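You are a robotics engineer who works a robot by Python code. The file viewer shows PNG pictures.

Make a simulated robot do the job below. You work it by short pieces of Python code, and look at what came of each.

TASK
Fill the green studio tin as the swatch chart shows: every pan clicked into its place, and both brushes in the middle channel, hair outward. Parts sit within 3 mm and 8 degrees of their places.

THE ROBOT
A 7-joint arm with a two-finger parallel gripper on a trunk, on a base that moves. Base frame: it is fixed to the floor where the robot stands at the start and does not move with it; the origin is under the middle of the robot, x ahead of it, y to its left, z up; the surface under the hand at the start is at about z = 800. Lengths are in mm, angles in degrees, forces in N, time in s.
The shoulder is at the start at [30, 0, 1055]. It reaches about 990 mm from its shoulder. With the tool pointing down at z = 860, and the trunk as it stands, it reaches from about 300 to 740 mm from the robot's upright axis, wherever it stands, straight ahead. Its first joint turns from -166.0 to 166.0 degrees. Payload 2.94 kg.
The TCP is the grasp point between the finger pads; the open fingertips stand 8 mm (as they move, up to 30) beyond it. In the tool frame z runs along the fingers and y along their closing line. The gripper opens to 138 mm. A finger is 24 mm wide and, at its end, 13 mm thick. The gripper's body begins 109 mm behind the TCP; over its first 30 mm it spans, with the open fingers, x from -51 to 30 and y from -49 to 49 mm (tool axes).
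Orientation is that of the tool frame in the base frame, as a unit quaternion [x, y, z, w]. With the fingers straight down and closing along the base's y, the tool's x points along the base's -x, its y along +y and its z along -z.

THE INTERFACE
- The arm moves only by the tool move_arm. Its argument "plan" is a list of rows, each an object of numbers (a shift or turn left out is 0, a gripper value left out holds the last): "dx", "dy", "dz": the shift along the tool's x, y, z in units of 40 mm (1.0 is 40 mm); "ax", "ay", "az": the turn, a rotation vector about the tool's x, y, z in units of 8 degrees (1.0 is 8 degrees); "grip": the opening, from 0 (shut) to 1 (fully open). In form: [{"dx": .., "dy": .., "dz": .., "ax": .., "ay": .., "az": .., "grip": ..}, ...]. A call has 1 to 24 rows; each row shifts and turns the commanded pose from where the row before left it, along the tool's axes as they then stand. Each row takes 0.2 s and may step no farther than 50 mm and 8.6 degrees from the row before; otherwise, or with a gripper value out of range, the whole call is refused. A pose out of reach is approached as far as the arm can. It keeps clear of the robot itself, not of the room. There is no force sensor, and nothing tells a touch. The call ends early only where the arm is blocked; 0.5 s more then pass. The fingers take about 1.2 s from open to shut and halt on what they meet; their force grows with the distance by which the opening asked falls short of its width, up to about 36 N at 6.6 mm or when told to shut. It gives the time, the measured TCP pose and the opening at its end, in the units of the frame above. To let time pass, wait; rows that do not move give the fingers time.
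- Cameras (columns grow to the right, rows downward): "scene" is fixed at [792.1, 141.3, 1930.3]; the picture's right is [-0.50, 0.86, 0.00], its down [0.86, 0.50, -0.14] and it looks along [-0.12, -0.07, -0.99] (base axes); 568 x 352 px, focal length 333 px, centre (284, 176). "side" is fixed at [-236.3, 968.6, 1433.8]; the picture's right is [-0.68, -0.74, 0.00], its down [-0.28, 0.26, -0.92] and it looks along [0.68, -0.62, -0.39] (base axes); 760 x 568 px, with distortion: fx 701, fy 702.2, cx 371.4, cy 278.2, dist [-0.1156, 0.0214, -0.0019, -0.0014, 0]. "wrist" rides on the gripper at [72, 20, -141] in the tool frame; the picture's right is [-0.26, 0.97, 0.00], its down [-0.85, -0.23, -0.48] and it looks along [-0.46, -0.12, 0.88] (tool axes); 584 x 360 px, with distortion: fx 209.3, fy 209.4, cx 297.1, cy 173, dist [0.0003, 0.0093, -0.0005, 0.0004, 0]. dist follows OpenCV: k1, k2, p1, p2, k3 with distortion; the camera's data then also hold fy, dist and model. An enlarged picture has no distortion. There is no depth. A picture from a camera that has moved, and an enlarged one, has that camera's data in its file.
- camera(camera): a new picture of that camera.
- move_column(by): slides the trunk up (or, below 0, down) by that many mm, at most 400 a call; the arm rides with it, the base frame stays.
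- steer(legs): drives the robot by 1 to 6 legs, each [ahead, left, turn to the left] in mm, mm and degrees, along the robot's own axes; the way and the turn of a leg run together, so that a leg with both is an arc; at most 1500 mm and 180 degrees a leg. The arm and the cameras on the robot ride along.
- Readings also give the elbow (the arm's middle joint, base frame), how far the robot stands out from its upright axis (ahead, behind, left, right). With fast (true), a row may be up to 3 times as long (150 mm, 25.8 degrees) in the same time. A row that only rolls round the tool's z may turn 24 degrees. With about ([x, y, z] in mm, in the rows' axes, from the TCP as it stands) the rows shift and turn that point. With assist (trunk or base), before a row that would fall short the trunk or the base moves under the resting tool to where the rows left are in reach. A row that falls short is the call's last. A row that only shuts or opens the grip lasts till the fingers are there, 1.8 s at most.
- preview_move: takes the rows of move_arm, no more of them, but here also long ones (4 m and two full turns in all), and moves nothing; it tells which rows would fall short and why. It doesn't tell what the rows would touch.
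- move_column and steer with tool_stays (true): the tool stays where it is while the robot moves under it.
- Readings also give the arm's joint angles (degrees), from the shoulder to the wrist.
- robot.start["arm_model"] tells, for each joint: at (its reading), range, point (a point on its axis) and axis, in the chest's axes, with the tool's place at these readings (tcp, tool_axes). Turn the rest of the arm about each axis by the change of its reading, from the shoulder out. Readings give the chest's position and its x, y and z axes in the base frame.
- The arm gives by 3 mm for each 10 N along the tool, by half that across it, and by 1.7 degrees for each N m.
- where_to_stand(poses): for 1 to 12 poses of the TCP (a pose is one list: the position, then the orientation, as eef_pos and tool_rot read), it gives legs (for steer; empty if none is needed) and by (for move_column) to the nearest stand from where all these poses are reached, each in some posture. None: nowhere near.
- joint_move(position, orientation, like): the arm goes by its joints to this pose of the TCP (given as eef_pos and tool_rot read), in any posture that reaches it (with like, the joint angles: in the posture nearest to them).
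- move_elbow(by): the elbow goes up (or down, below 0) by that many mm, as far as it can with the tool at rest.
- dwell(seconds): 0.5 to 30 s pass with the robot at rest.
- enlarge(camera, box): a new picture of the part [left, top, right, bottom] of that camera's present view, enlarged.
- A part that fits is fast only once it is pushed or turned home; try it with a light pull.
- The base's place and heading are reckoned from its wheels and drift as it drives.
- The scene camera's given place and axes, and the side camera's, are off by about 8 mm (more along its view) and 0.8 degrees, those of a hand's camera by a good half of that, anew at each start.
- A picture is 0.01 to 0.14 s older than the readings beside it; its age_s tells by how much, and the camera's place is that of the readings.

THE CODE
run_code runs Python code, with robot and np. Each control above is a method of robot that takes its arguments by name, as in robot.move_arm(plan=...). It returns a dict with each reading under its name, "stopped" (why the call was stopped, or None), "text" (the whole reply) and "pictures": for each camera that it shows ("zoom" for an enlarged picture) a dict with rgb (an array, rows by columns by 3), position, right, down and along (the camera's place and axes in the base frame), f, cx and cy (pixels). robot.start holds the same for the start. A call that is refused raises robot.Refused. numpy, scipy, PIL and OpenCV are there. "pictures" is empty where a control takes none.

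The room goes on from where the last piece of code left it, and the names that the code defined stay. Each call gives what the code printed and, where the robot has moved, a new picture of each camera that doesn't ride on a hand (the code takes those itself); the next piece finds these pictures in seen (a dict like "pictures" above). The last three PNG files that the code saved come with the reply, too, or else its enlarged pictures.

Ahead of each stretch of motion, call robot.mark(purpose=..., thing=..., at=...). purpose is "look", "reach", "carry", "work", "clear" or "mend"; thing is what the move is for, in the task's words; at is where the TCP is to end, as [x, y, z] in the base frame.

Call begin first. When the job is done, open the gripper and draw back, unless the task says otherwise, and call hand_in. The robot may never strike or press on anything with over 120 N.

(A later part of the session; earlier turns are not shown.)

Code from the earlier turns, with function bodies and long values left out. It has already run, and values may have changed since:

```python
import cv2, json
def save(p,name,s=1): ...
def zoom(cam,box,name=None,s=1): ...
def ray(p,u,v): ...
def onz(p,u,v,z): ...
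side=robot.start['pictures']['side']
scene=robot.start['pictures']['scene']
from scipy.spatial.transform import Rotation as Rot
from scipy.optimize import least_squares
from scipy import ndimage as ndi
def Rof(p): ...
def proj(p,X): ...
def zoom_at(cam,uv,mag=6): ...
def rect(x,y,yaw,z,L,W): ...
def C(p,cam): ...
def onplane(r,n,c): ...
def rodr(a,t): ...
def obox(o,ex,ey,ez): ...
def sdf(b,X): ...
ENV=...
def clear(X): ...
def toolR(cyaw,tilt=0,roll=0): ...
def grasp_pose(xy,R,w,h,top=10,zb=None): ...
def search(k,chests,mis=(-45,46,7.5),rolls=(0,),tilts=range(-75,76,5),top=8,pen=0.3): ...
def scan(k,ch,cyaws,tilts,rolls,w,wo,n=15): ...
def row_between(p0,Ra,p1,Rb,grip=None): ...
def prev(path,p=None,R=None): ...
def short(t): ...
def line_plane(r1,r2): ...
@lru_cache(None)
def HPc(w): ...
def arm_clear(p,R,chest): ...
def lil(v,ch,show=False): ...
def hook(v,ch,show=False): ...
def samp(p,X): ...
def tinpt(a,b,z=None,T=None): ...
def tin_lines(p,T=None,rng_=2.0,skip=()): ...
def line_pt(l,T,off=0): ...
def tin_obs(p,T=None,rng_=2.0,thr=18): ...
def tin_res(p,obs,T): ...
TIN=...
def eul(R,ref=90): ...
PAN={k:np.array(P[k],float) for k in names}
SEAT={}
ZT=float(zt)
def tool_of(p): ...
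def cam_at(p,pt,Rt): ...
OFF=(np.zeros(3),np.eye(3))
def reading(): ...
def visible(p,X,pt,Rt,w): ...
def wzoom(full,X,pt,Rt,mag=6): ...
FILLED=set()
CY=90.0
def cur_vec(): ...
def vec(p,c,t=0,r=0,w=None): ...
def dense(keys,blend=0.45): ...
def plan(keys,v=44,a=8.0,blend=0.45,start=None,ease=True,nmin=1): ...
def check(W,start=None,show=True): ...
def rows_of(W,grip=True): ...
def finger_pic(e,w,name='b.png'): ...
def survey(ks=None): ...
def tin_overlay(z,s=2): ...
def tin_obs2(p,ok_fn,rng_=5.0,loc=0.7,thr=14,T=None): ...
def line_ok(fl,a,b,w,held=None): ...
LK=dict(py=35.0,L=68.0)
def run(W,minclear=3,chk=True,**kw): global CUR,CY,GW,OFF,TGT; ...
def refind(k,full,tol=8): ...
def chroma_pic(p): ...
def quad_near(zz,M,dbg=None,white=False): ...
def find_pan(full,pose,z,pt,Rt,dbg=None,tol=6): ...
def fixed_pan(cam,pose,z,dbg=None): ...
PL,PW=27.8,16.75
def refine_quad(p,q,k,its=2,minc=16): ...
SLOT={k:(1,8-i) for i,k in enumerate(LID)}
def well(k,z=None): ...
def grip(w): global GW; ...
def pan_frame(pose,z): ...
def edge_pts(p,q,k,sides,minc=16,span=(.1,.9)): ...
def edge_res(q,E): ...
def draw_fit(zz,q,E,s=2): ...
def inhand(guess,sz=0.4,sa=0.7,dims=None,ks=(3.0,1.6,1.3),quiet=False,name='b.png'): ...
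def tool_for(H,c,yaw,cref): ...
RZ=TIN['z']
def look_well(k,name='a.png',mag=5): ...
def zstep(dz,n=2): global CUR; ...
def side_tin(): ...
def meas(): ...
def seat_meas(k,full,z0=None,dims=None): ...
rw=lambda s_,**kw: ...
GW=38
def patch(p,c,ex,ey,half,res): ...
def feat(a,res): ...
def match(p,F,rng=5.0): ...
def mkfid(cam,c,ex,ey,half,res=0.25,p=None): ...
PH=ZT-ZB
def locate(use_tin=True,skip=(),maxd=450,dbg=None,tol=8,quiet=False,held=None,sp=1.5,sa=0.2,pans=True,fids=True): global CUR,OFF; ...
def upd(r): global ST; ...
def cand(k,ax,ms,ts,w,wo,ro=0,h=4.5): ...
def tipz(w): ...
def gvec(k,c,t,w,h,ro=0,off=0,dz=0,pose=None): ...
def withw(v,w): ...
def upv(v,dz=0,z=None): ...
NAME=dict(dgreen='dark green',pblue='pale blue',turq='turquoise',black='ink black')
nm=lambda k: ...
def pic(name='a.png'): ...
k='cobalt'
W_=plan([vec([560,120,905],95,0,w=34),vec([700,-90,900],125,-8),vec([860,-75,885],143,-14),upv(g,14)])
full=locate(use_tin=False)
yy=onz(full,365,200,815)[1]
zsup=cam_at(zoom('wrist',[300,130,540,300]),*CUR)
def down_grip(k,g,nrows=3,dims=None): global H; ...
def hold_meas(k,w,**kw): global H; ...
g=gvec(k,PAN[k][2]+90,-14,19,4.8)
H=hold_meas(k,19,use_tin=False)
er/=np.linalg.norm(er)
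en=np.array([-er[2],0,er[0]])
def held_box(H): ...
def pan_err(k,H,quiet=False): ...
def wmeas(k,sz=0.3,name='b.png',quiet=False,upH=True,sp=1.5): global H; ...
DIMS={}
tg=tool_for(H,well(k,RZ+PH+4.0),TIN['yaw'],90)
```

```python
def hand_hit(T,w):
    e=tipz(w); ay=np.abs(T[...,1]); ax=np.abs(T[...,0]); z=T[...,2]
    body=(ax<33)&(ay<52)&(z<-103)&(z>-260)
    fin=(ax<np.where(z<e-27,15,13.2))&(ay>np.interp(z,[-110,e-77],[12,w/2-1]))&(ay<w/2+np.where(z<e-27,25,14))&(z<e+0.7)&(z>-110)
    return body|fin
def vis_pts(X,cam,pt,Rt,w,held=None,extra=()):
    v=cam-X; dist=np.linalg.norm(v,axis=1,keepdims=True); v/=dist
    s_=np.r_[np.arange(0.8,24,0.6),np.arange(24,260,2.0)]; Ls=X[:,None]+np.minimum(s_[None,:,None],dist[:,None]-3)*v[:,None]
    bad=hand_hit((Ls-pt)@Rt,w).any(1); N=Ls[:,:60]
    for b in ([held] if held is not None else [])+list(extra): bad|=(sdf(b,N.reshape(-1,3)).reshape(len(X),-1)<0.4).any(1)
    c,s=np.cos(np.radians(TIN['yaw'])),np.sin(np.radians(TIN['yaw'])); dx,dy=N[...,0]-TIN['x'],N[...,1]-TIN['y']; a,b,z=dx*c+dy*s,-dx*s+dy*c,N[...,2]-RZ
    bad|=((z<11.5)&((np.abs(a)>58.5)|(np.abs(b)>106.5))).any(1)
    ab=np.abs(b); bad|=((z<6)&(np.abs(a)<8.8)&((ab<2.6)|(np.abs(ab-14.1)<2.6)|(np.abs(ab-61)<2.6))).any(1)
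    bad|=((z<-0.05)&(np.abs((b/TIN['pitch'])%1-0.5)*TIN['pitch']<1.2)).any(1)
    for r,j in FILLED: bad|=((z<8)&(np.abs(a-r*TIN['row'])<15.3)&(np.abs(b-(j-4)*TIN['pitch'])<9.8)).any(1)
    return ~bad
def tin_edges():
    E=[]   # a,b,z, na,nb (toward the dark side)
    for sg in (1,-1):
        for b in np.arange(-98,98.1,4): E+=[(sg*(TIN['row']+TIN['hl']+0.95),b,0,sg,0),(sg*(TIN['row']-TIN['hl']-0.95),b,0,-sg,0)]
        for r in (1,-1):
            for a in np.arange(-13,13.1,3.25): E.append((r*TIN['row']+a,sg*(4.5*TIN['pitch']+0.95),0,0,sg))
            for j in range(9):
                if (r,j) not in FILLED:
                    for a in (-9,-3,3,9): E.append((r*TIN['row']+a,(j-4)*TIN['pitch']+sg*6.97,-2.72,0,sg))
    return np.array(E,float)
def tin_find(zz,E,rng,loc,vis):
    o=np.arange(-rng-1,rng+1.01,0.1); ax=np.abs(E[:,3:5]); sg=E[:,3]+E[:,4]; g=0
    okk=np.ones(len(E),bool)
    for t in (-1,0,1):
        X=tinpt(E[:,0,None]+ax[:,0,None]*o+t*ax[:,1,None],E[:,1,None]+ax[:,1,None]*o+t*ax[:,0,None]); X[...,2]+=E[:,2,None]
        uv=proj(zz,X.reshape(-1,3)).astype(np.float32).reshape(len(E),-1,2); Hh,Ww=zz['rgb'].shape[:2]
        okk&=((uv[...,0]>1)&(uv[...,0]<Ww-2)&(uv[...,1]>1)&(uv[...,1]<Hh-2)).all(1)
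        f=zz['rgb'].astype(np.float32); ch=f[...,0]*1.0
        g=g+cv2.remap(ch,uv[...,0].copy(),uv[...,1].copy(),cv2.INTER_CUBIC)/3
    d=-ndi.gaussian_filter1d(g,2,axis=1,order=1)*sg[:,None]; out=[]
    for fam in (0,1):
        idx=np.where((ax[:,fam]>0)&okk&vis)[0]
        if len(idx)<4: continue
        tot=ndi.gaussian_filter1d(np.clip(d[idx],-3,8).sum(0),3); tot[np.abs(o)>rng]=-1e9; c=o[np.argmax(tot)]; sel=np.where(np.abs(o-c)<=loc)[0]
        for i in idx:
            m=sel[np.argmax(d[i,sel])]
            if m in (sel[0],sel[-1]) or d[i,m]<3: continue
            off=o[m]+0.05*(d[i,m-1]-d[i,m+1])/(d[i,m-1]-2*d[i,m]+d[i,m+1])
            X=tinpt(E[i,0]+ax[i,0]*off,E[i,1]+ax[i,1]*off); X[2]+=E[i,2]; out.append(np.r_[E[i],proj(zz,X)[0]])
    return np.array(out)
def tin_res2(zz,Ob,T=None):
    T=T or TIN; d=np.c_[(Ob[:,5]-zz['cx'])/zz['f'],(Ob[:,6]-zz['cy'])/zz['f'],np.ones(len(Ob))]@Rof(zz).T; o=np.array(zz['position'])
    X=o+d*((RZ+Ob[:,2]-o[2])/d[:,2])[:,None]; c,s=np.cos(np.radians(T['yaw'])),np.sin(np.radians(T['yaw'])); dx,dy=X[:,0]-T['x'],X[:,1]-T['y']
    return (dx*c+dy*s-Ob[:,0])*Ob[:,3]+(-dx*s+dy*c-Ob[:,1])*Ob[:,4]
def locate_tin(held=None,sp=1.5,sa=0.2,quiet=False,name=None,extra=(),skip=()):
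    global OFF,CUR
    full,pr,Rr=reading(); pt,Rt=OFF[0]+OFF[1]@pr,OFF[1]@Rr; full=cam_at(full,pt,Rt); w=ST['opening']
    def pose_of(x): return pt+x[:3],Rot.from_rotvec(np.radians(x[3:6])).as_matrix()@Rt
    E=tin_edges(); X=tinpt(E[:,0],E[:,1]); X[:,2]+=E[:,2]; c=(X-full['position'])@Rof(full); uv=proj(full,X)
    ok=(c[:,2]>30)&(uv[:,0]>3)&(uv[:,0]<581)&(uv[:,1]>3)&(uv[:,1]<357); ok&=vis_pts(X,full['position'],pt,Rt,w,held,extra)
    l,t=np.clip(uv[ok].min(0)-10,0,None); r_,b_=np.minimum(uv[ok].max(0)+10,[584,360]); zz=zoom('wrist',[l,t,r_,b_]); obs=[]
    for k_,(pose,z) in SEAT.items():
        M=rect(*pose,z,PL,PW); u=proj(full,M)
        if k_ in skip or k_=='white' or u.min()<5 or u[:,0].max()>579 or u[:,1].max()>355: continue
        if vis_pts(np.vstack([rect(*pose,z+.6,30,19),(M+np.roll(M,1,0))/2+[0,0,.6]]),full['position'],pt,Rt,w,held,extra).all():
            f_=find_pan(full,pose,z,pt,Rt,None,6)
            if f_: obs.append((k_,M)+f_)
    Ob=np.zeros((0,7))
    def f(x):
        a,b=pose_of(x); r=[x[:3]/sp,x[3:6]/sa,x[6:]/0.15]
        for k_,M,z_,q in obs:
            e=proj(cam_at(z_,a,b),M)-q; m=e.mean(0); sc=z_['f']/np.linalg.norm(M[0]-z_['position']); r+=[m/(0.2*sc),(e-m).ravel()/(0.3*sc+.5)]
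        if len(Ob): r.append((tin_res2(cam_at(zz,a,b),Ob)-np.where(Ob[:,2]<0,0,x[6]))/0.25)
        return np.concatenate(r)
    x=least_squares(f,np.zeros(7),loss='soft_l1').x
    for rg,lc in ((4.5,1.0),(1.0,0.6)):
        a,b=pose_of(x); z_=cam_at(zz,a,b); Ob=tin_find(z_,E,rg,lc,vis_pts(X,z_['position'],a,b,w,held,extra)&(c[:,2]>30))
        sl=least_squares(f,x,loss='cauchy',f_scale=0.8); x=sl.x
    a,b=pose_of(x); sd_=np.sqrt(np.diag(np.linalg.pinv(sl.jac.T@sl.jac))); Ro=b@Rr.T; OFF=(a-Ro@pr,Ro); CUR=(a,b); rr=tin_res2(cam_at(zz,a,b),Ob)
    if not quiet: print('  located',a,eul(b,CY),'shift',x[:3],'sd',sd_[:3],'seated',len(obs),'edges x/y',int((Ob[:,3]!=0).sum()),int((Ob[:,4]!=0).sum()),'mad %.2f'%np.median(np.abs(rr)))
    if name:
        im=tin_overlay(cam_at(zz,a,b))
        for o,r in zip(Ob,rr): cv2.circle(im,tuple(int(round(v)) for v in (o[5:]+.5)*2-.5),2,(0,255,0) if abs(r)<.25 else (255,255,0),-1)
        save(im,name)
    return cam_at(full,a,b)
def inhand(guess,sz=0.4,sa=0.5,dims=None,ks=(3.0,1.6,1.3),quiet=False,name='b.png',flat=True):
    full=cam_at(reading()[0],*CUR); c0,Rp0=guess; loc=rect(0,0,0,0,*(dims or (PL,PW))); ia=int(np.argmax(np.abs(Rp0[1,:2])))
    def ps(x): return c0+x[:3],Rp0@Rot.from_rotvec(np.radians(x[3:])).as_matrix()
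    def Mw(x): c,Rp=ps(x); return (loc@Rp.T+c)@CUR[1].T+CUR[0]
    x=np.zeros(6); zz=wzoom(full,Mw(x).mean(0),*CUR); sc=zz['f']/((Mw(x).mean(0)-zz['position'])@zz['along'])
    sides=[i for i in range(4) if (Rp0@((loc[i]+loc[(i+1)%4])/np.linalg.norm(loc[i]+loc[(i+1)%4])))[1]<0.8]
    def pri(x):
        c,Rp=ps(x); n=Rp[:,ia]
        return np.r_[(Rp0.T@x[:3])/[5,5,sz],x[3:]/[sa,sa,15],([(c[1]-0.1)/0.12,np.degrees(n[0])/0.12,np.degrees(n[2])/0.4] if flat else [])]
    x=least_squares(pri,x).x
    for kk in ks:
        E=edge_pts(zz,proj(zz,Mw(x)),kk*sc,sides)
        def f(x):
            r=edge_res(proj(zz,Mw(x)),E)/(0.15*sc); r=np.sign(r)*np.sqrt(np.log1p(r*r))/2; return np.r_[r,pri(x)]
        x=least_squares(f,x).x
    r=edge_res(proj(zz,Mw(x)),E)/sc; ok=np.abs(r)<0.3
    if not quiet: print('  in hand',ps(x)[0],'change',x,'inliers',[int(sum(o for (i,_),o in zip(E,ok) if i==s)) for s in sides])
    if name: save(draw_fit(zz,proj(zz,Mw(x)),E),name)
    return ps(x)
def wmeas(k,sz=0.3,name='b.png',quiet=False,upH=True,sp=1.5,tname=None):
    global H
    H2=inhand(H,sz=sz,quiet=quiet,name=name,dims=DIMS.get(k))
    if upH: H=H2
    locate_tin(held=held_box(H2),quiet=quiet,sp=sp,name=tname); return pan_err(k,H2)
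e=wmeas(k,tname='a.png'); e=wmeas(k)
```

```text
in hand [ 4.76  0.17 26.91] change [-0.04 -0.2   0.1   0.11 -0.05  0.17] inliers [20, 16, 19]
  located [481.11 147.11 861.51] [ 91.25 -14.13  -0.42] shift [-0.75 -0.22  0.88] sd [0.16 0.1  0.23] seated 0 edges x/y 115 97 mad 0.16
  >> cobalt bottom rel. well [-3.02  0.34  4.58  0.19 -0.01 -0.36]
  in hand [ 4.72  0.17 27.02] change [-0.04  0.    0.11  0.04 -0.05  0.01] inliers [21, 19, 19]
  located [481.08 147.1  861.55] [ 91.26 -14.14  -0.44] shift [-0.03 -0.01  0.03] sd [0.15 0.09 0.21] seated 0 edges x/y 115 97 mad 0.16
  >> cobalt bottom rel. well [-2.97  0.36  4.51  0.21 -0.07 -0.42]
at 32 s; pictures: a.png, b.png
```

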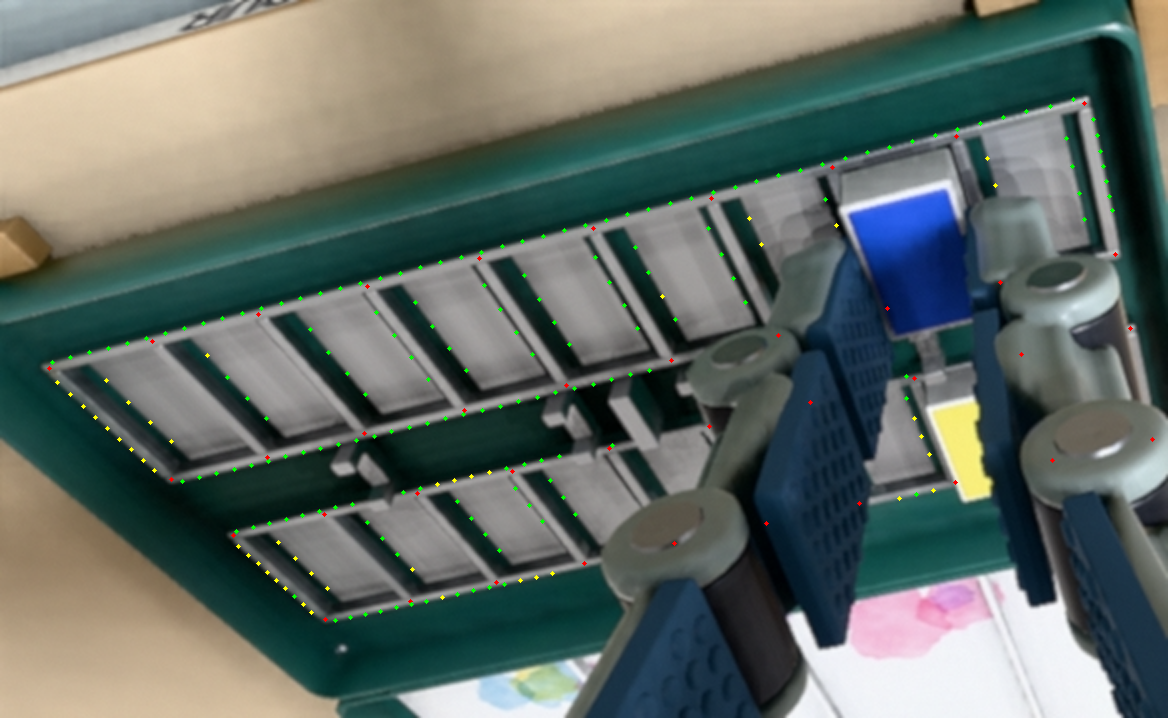

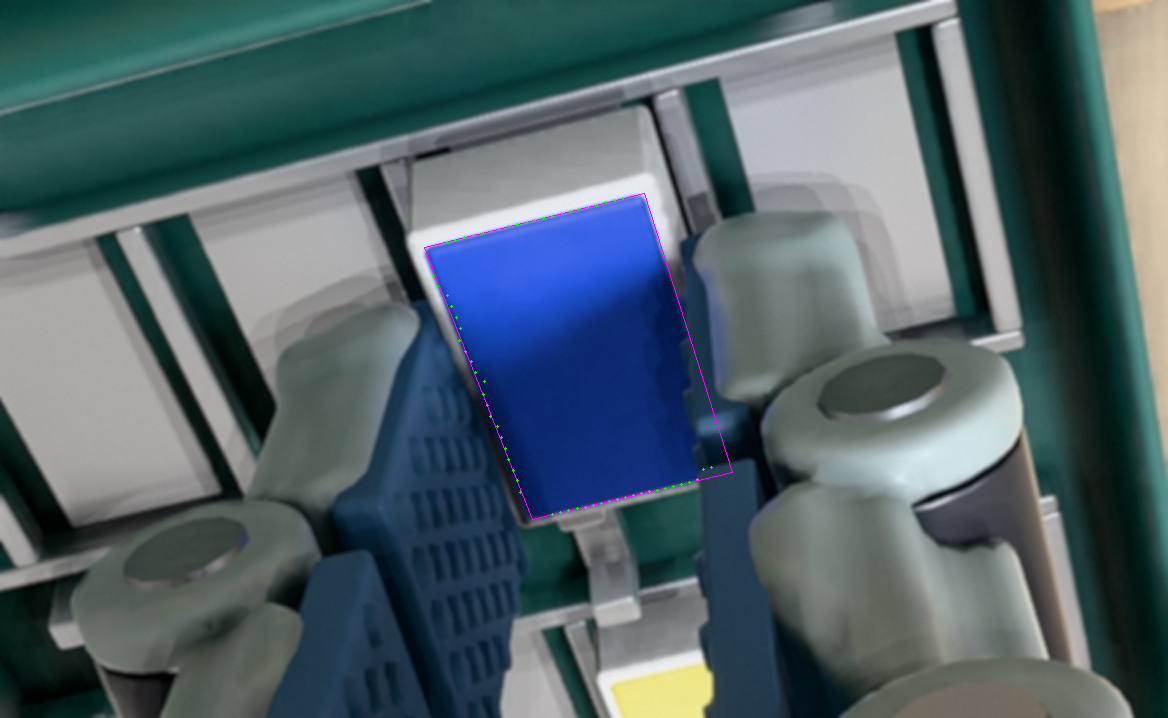

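```python
SIDE=C(side,'side'); SCENE=C(scene,'scene')
def tin_track(update=True,quiet=False):
    """the tin's place from the fixed cameras"""
    Os=[]
    for cam,box in (('scene',[262,100,357,178]),('side',[375,305,505,400])):
        z=C(zoom(cam,box),cam); E=tin_edges(); X=tinpt(E[:,0],E[:,1]); X[:,2]+=E[:,2]
        v=vis_pts(X,z['position'],*CUR,ST['opening'])
        if cam=='side': v&=(E[:,2]<0)|(E[:,3]>0)|(E[:,4]<0)
        Ob=tin_find(z,E,1.5,0.7,v)
        if len(Ob)>10: Os.append((cam,z,Ob))
    out=[]
    for cam,z,Ob in Os:
        f=lambda x:np.r_[(tin_res2(z,Ob,dict(TIN,x=TIN['x']+x[0],y=TIN['y']+x[1],yaw=TIN['yaw']+x[2]))-np.where(Ob[:,2]<0,0,x[3]))/0.2,x/[2,2,.5,.15]]
        x=least_squares(f,np.zeros(4),loss='cauchy').x; out.append((cam,len(Ob),x))
    if not quiet: print('  tin moved',out)
    return out
tin_track()
def side_check(H,dims=None,name='c.png'):
    loc=rect(0,0,0,0,*(dims or (PL,PW))); M=(loc@H[1].T+H[0])@CUR[1].T+CUR[0]; z=C(zoom_at('side',proj(SIDE,M.mean(0))[0],8),'side')
    dist=np.linalg.norm(M[0]-z['position']); sc=z['f']/((M[0]-z['position'])@z['along']); v=(M.mean(0)-z['position'])/dist; r_=np.cross(v,[0,0,1.]); r_/=np.linalg.norm(r_); u_=np.cross(r_,v)
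    x=np.zeros(2)
    for kk in (2.0,1.0,0.8):
        Mx=M+x[0]*r_+x[1]*u_; q=proj(z,Mx); E=edge_pts(z,q,kk*sc,range(4)); keep=[]
        for i,uv in E:
            a,b=q[i],q[(i+1)%4]; t=(uv-a)@(b-a)/((b-a)@(b-a)); X=Mx[i]+t*(Mx[(i+1)%4]-Mx[i]); keep.append(X)
        if not E: return None
        Xk=np.array(keep)+[0,0,.5]; s_=np.arange(0.5,200,0.7); Ls=Xk[:,None]-s_[None,:,None]*v
        ok=~hand_hit((Ls-CUR[0])@CUR[1],ST['opening']-1.5).any(1); E=[e for e,o in zip(E,ok) if o]
        if len(E)<8 or len({i%2 for i,_ in E})<2: return None
        x=least_squares(lambda x:np.r_[edge_res(proj(z,M+x[0]*r_+x[1]*u_),E)/sc/0.15,x/3],x,loss='cauchy').x
    if name: save(draw_fit(z,proj(z,M+x[0]*r_+x[1]*u_),E,1.5),name)
    print('  side sees the pan off by right %.2f up %.2f'%tuple(x),np.bincount([i for i,_ in E],minlength=4)); return x,r_,u_
sc_=side_check(H)
```

```text
tin moved [('scene', 323, array([ 0.02, -0.08,  0.08, -0.16])), ('side', 81, array([0.78, 0.16, 0.05, 0.  ]))]
  side sees the pan off by right -0.34 up -0.11 [ 3 21 12  0]
at 32 s; pictures: c.png
```

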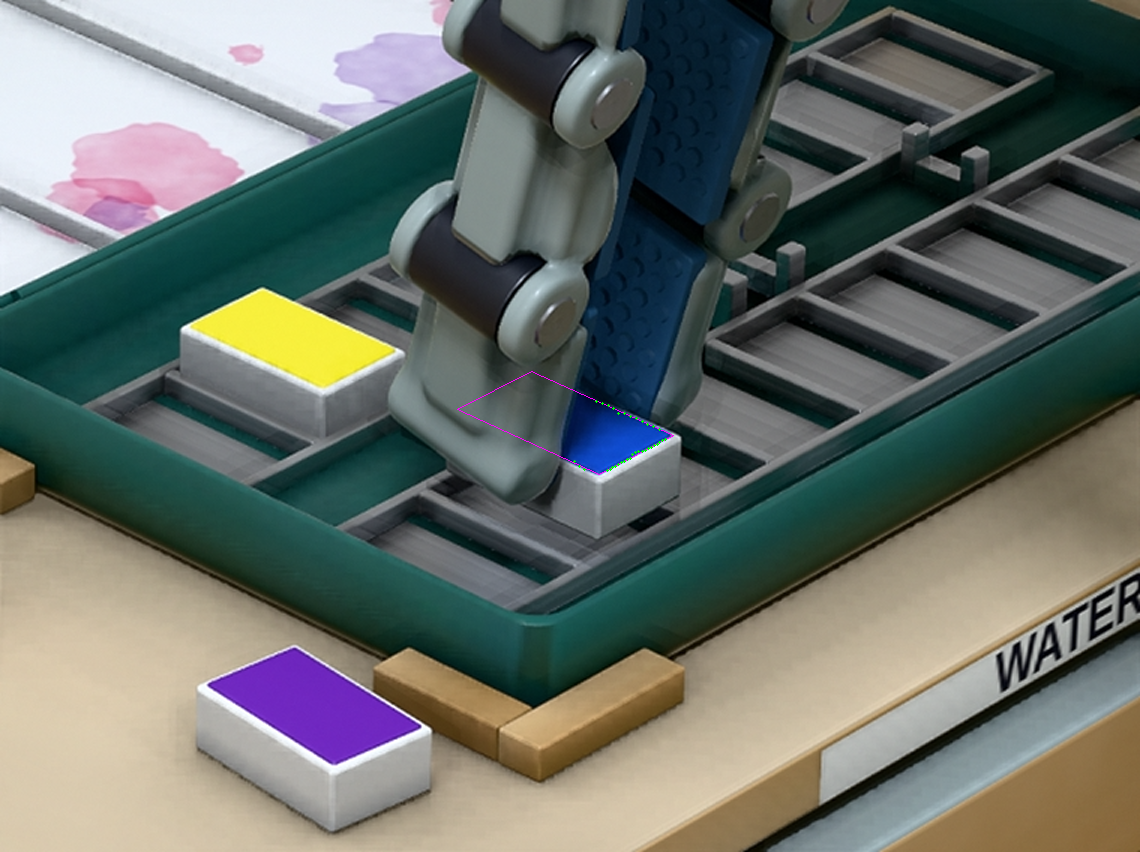

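```python
def tin_update():
    o=[x for c,n,x in tin_track(quiet=True) if c=='scene' and n>40]
    if o:
        x=o[0]; TIN['x']+=x[0]; TIN['y']+=x[1]; TIN['yaw']+=x[2]
        if np.abs(x[:3]).max()>0.15: print('  tin moved',x[:3])
        for k_ in SEAT: SEAT[k_]=(np.r_[well(k_)[:2],TIN['yaw']],RZ+7.5)
def wmeas(k,sz=0.3,name='b.png',quiet=False,upH=False,sp=1.5,tname=None):
    global H,CUR,OFF,HM
    tin_update()
    HM=inhand(H,sz=sz,quiet=quiet,name=name,dims=DIMS.get(k))
    if upH: H=HM
    full=locate_tin(held=held_box(HM),quiet=quiet,sp=sp,name=tname); e=pan_err(k,HM,True)
    s_=side_check(HM,DIMS.get(k))
    if s_ is not None and np.abs(s_[0]).max()<1.3:
        x,r_,u_=s_; v=CUR[0]+CUR[1]@HM[0]-full['position']; v/=np.linalg.norm(v)
        Cv=0.55**2*np.outer(v,v)+0.12**2*np.eye(3); A=np.array([r_,u_]); d=Cv@A.T@np.linalg.solve(A@Cv@A.T+0.2**2*np.eye(2),x); e[:3]+=d
    print('  >>',k,'bottom rel. well',e); return e
def nudge(e,z,gain=0.85,n=2,rot=True):
    c0=cur_vec(); tg=c0.copy()
    if rot and abs(e[3])>0.3:
        tg[3]-=e[3]; c=CUR[1]@HM[0]; tg[:3]+=c-rodr([0,0,1],np.radians(-e[3]))@c
    tg[:2]-=gain*e[:2]; tg[2]+=z-e[2]
    W=[c0+(tg-c0)*u for u in np.linspace(0,1,n+1)[1:]]
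    if z<0:
        W=[tg.copy() for _ in range(3)]; W[0][2]=c0[2]+min(0,0.6-e[2]); W[1][2]=(W[0][2]+tg[2])/2
    run(np.array(W),chk=False)
e=wmeas(k); nudge(e,1.2); e=wmeas(k)
```

```text
in hand [ 4.67  0.17 27.14] change [-0.05 -0.    0.11  0.01 -0.05 -0.  ] inliers [20, 21, 19]
  located [481.01 146.99 861.54] [ 91.33 -14.14  -0.44] shift [-0.07 -0.11 -0.  ] sd [0.15 0.09 0.21] seated 0 edges x/y 114 97 mad 0.16
  side sees the pan off by right -0.42 up -0.06 [ 2 21 12  0]
  >> cobalt bottom rel. well [-2.6   0.36  4.16  0.2  -0.12 -0.43]
t=32.9 [485.4, 149.0, 859.8] w 19.2 q [-25   8   6 142 -23  20  51] 
  reading-target [-0.66  1.09  0.77 -0.55  0.    0.01]
  in hand [ 4.67  0.18 27.14] change [-0.05  0.01  0.12  0.01 -0.06  0.  ] inliers [21, 20, 19]
  located [483.46 147.06 858.54] [ 90.8  -14.1   -0.46] shift [ 0.23  0.38 -0.05] sd [0.15 0.08 0.21] seated 0 edges x/y 115 98 mad 0.15
  side sees the pan off by right -0.36 up -0.05 [ 2 21 12  0]
  >> cobalt bottom rel. well [-0.22  0.44  1.18 -0.33 -0.1  -0.45]
at 33 s; pictures: scene, side, b.png, c.png
```

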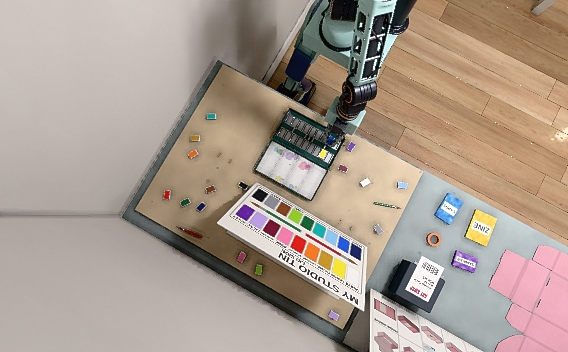

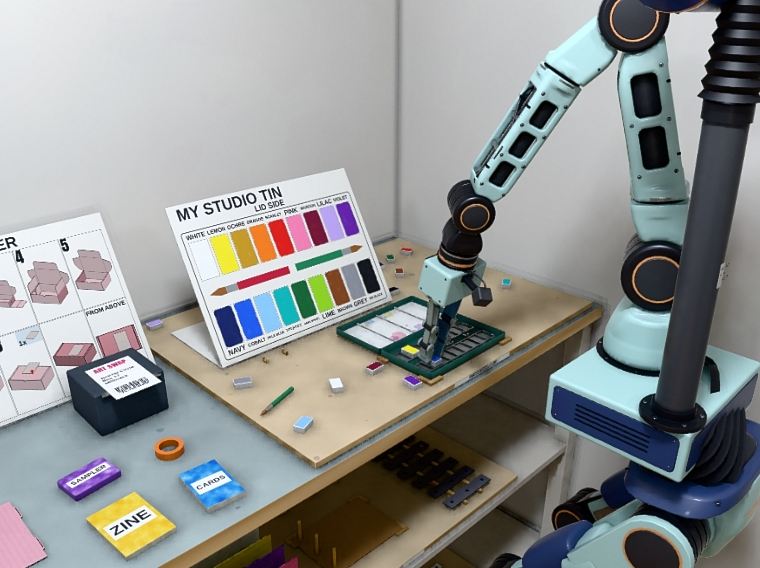

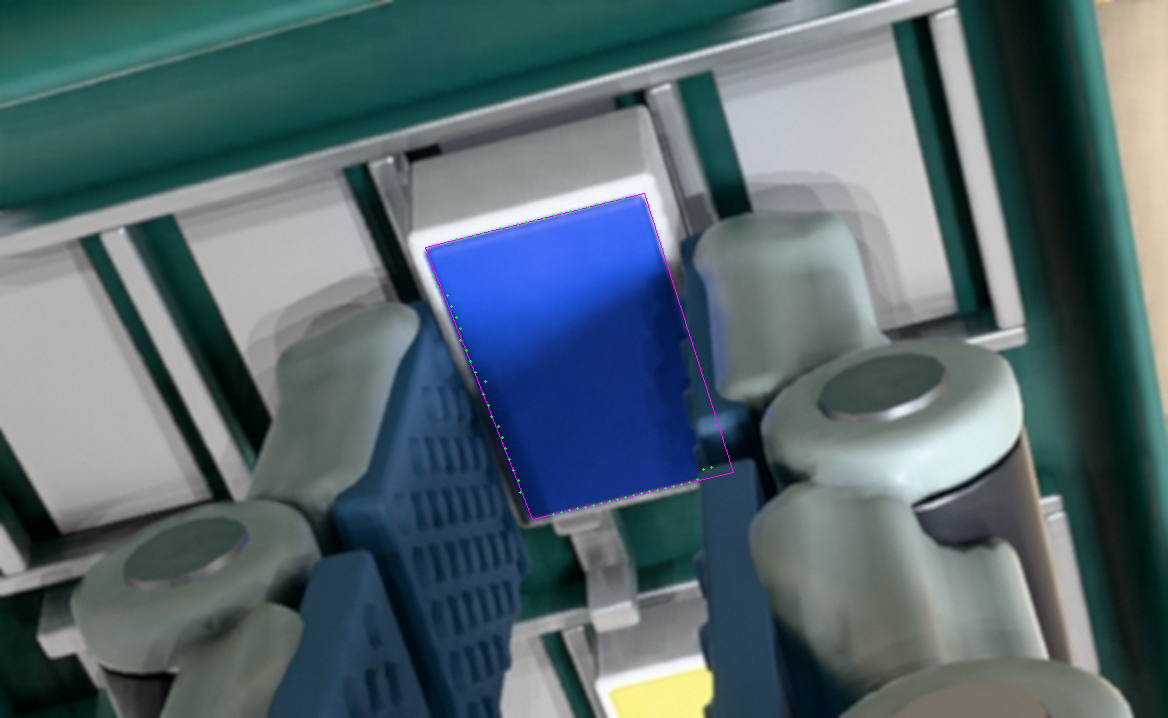

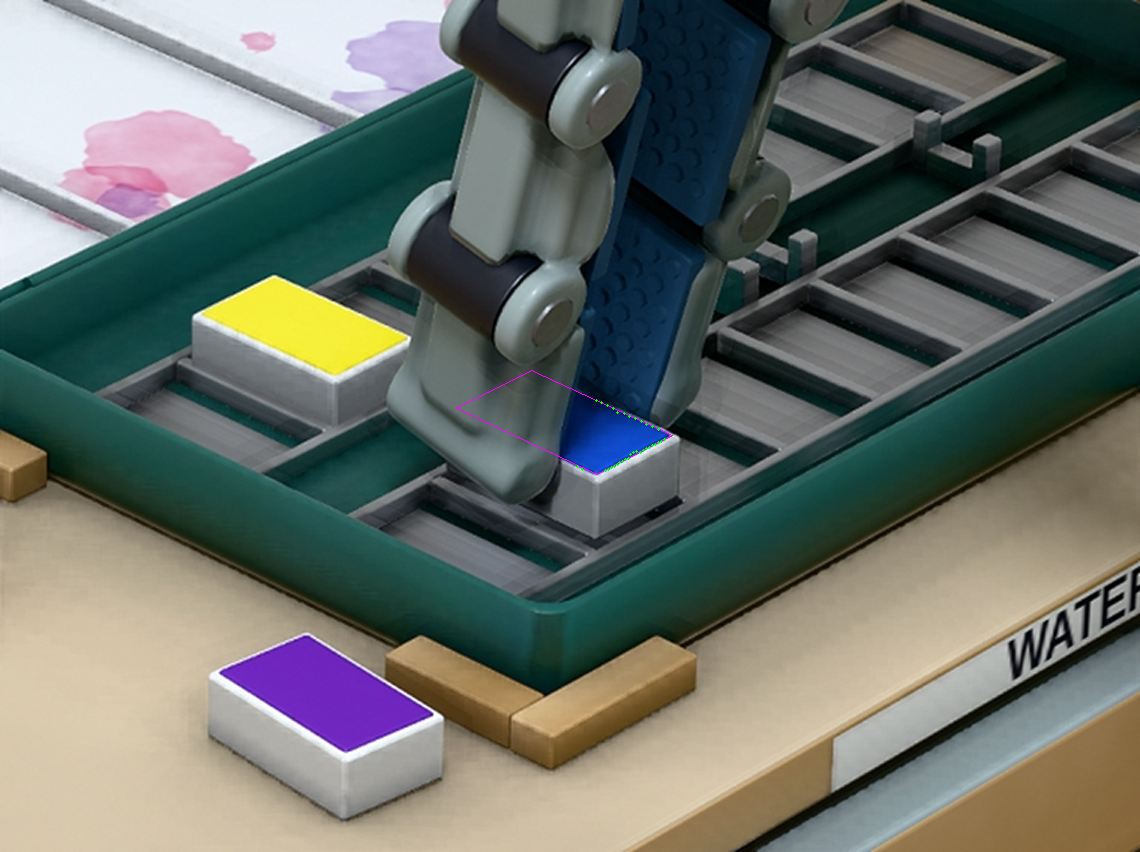

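```python
nudge(e,-2.3,rot=False); e=wmeas(k)
```

```text
t=33.9 [484.6, 147.9, 857.3] w 19.2 q [-25   8   6 142 -24  19  52] 
  reading-target [ 0.18  0.93  1.98  0.05 -0.22 -0.02]
  in hand [ 4.67  0.17 27.12] change [-0.04 -0.    0.1   0.01 -0.05  0.  ] inliers [21, 20, 19]
  located [483.14 147.02 856.94] [ 90.87 -14.21  -0.47] shift [-0.51  0.33  1.89] sd [0.15 0.08 0.21] seated 0 edges x/y 115 89 mad 0.15
  side sees the pan off by right -0.37 up -0.04 [ 2 21 12  0]
  >> cobalt bottom rel. well [-0.47  0.39 -0.4  -0.25 -0.2  -0.46]
at 34 s; pictures: scene, side, b.png, c.png
```

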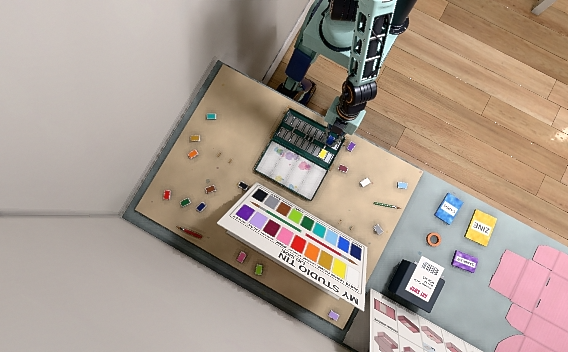

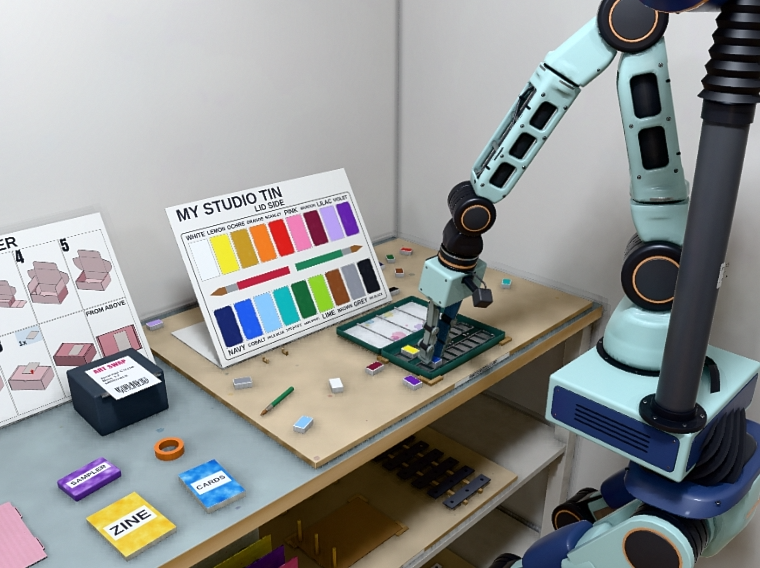

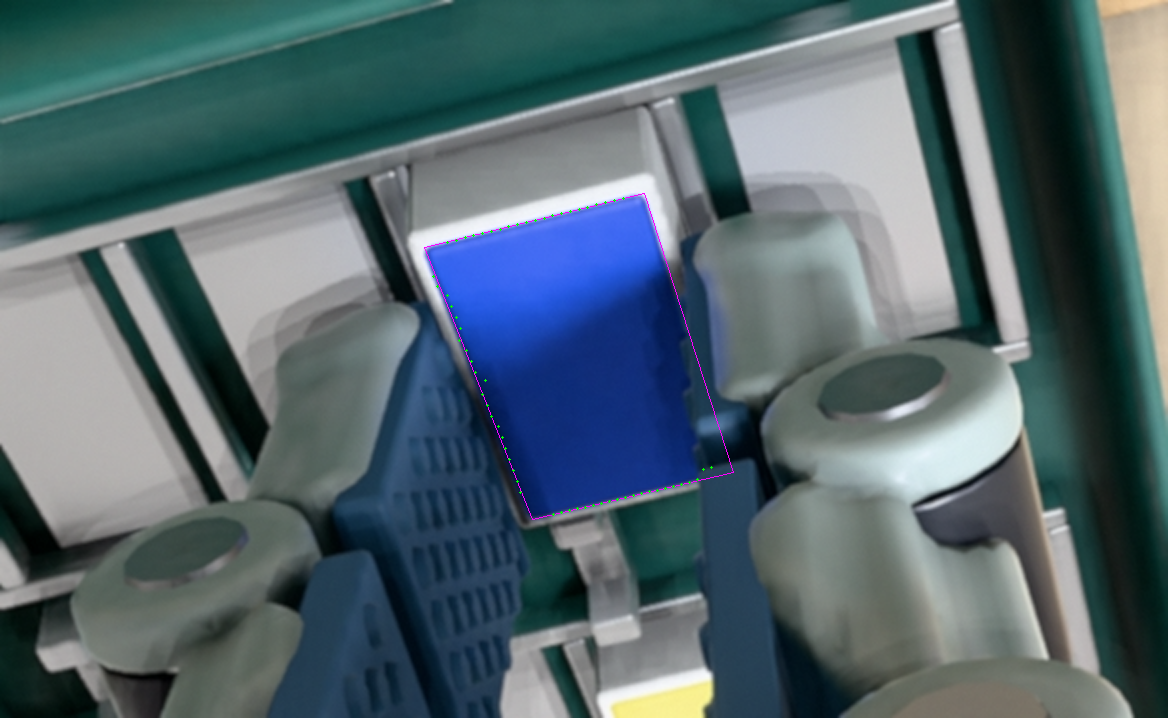

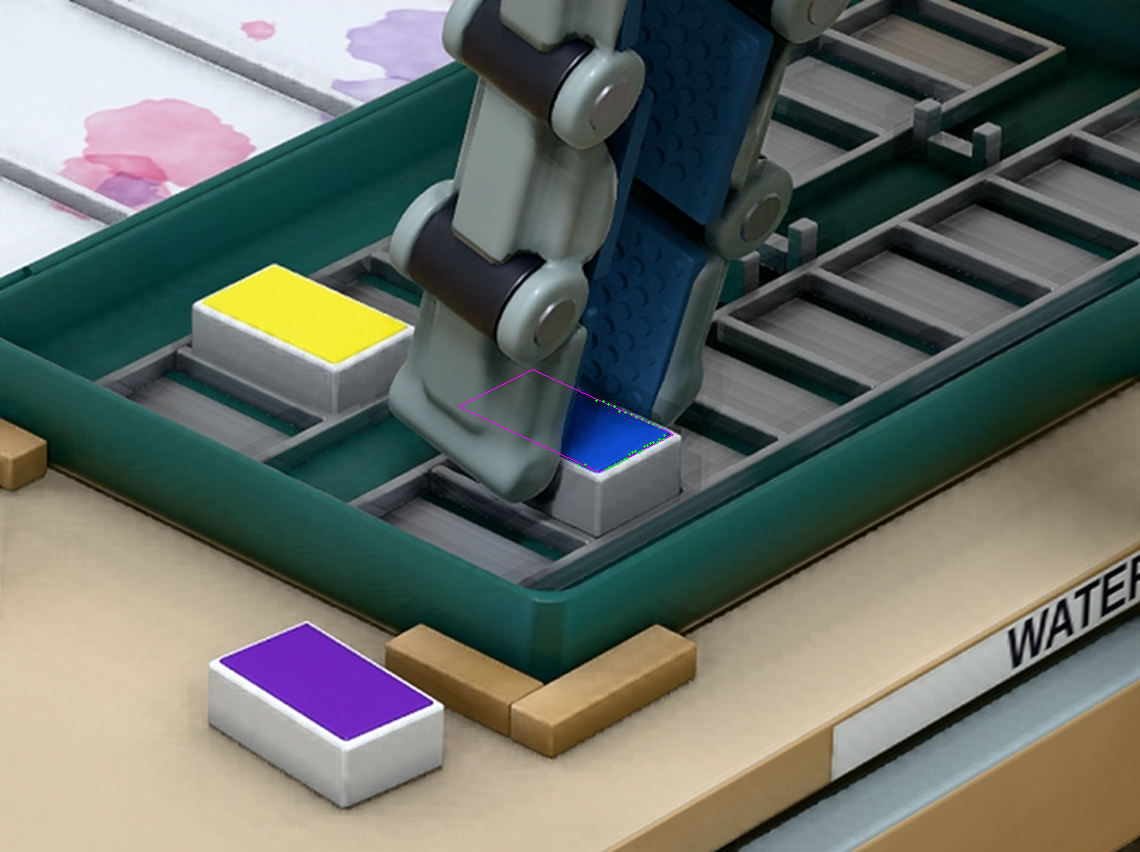

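```python
def shift(ds):
    rows=[]
    for d in ds:
        v=CUR[1].T@np.array(d[:3],float)/40; r=dict(dx=float(v[0]),dy=float(v[1]),dz=float(v[2]))
        if len(d)>3: r['grip']=d[3]/138.0
        rows.append(r)
    r=upd(robot.move_arm(plan=rows))
    if r['stopped']: print(r['text'])
    return r
shift([(0.45,-0.4,0.6),(0.35,-0.3,-0.6)]); e=wmeas(k,sp=2)
```

```text
t=34.4 [484.2, 148.0, 856.8] w 19.2 q [-25   8   5 142 -24  19  52] 
  in hand [ 4.66  0.19 27.16] change [-0.06  0.02  0.14  0.01 -0.08 -0.01] inliers [21, 20, 19]
  located [483.03 146.91 855.39] [ 90.88 -14.28  -0.46] shift [ 0.62 -0.7   1.59] sd [0.15 0.09 0.21] seated 0 edges x/y 115 85 mad 0.15
  side sees the pan off by right -0.39 up 0.00 [ 2 21 12  0]
  >> cobalt bottom rel. well [-0.42  0.33 -1.95 -0.27 -0.29 -0.45]
at 34 s; pictures: scene, side, b.png, c.png
```

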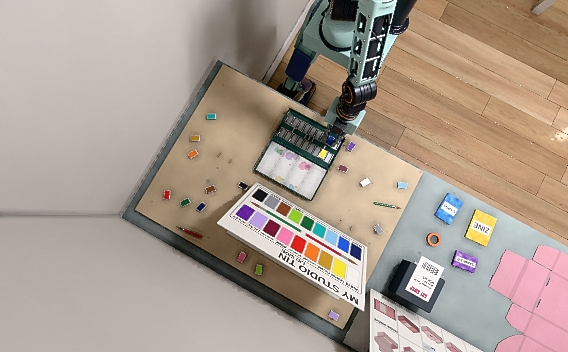

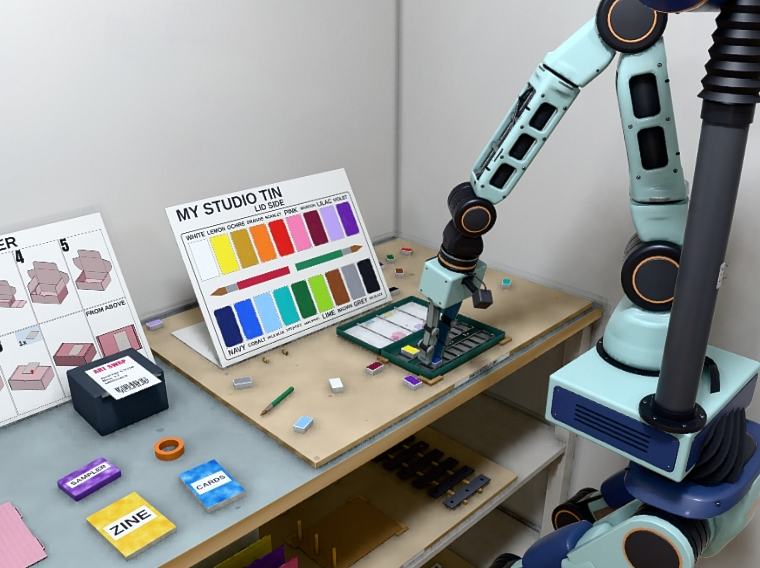

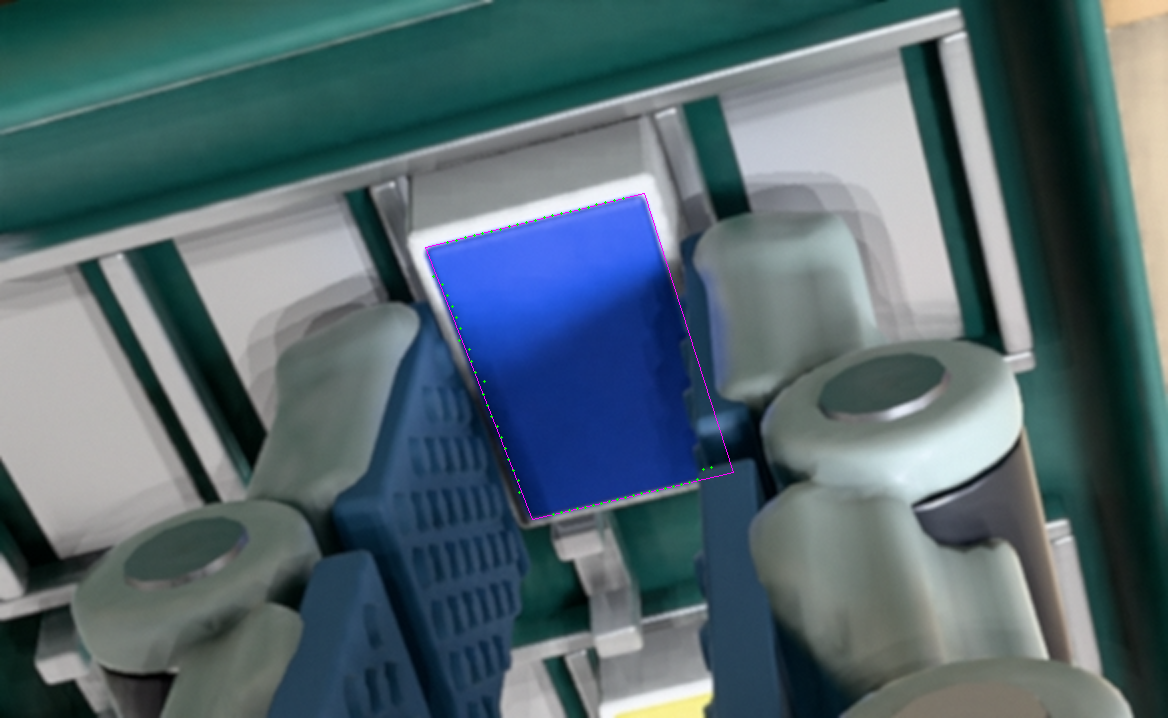

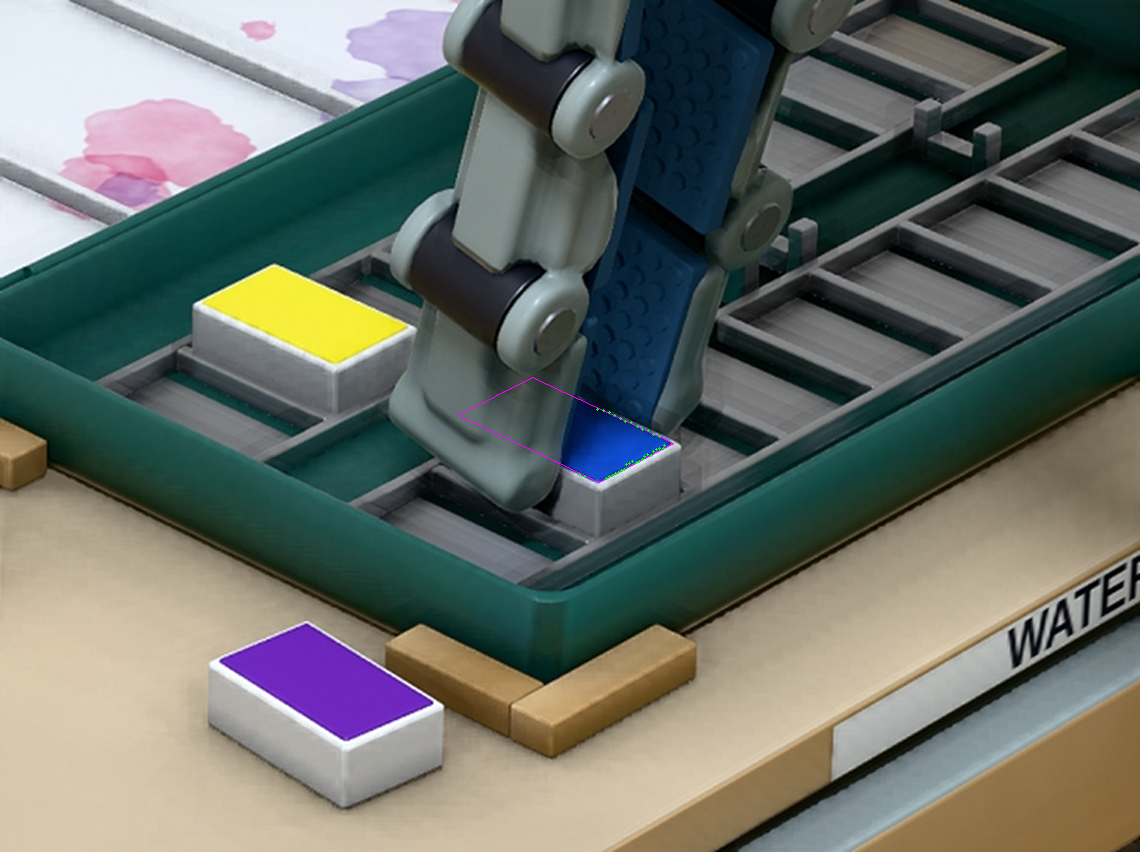

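```python
def seat_check(k,name='a.png'):
    tin_update(); full=locate_tin(sp=2,skip=[k]); pose=np.r_[well(k)[:2],TIN['yaw']]; z0=RZ+7.5; dims=DIMS.get(k) or (PL,PW); out=[]
    for nm_,z in (('wrist',wzoom(full,np.r_[pose[:2],z0],*CUR)),('side',C(zoom_at('side',proj(SIDE,np.r_[pose[:2],z0])[0],8),'side')),('scene',C(zoom_at('scene',proj(SCENE,np.r_[pose[:2],z0])[0],6),'scene'))):
        M=lambda x:rect(pose[0]+x[0],pose[1]+x[1],pose[2]+x[2],z0,dims[0]+x[3],dims[1]+x[3]); x=np.zeros(4); sc=z['f']/((M(x)[0]-z['position'])@z['along']); E=[]
        for kk in (2.0,1.2):
            q=proj(z,M(x)); E=edge_pts(z,q,kk*sc,range(4))
            if not E: break
            X=np.array([onz(z,*uv,z0) for _,uv in E])+[0,0,.6]; v=z['position']-X[0]; v/=np.linalg.norm(v); Ls=X[:,None]+np.arange(.5,330,1.)[None,:,None]*v
            if nm_=='wrist': Ls=Ls[:,:140]
            E=[e_ for e_,b in zip(E,hand_hit((Ls-CUR[0])@CUR[1],ST['opening']-2).any(1)) if not b]
            if len(E)<25 or len({i for i,_ in E})<3: E=[]; break
            x=least_squares(lambda x:np.r_[edge_res(proj(z,M(x)),E)/sc/0.12,x/[3,3,3,.2]],x,loss='cauchy').x
        if E: out.append((nm_,np.round(x[:3],2)))
        if nm_=='wrist' and name: save(draw_fit(z,proj(z,M(x)),E),name)
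    print('  SEAT',k,out); return out
def press_release(k,e,w_open,depth=7.5,lift=16):
    global GW
    robot.mark(purpose='work',thing=nm(k)+' (click it in)',at=list(CUR[0]-[0,0,e[2]+3.2]))
    d=e[2]+3.2+depth
    shift([(0,0,-d*.5),(0,0,-d*.5),(0,0,0),(0,0,depth-1.5)])
    robot.mark(purpose='clear',thing=nm(k),at=list(CUR[0]+[0,0,lift]))
    grip(w_open); shift([(0,0,5),(0,0,lift-4)])
    FILLED.add(SLOT[k]); SEAT[k]=(np.r_[well(k)[:2],TIN['yaw']],RZ+7.5)
    return seat_check(k)
press_release(k,e,30); seat_check('lemon',None)
```

```text
t=35.5 [485.2, 146.8, 854.9] w 19.2 q [-25   8   5 142 -24  19  52] 
t=36.1 [484.4, 147.4, 853.7] w 29.9 q [-25   8   5 142 -25  18  53] 
t=37.0 [483.0, 147.9, 869.0] w 29.9 q [-24   6   7 142 -21  22  49] 
  tin moved [-0.16 -0.06 -0.11]
  located [482.1  147.5  869.07] [ 90.71 -14.23  -0.33] shift [-0.53  1.54 -1.84] sd [0.15 0.09 0.2 ] seated 0 edges x/y 117 86 mad 0.14
  SEAT cobalt [('wrist', array([ 0.14, -0.11, -0.57])), ('side', array([ 0.78, -0.43, -0.79])), ('scene', array([ 0.11,  0.12, -0.63]))]
  located [481.9  147.34 869.26] [ 90.77 -14.28  -0.49] shift [-0.2  -0.16  0.19] sd [0.16 0.1  0.23] seated 1 edges x/y 115 104 mad 0.16
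  SEAT lemon [('wrist', array([0.78, 0.31, 0.22])), ('side', array([ 0.92, -0.63,  0.19])), ('scene', array([-0.04,  0.34,  0.14]))]
at 37 s; pictures: scene, side, a.png
```

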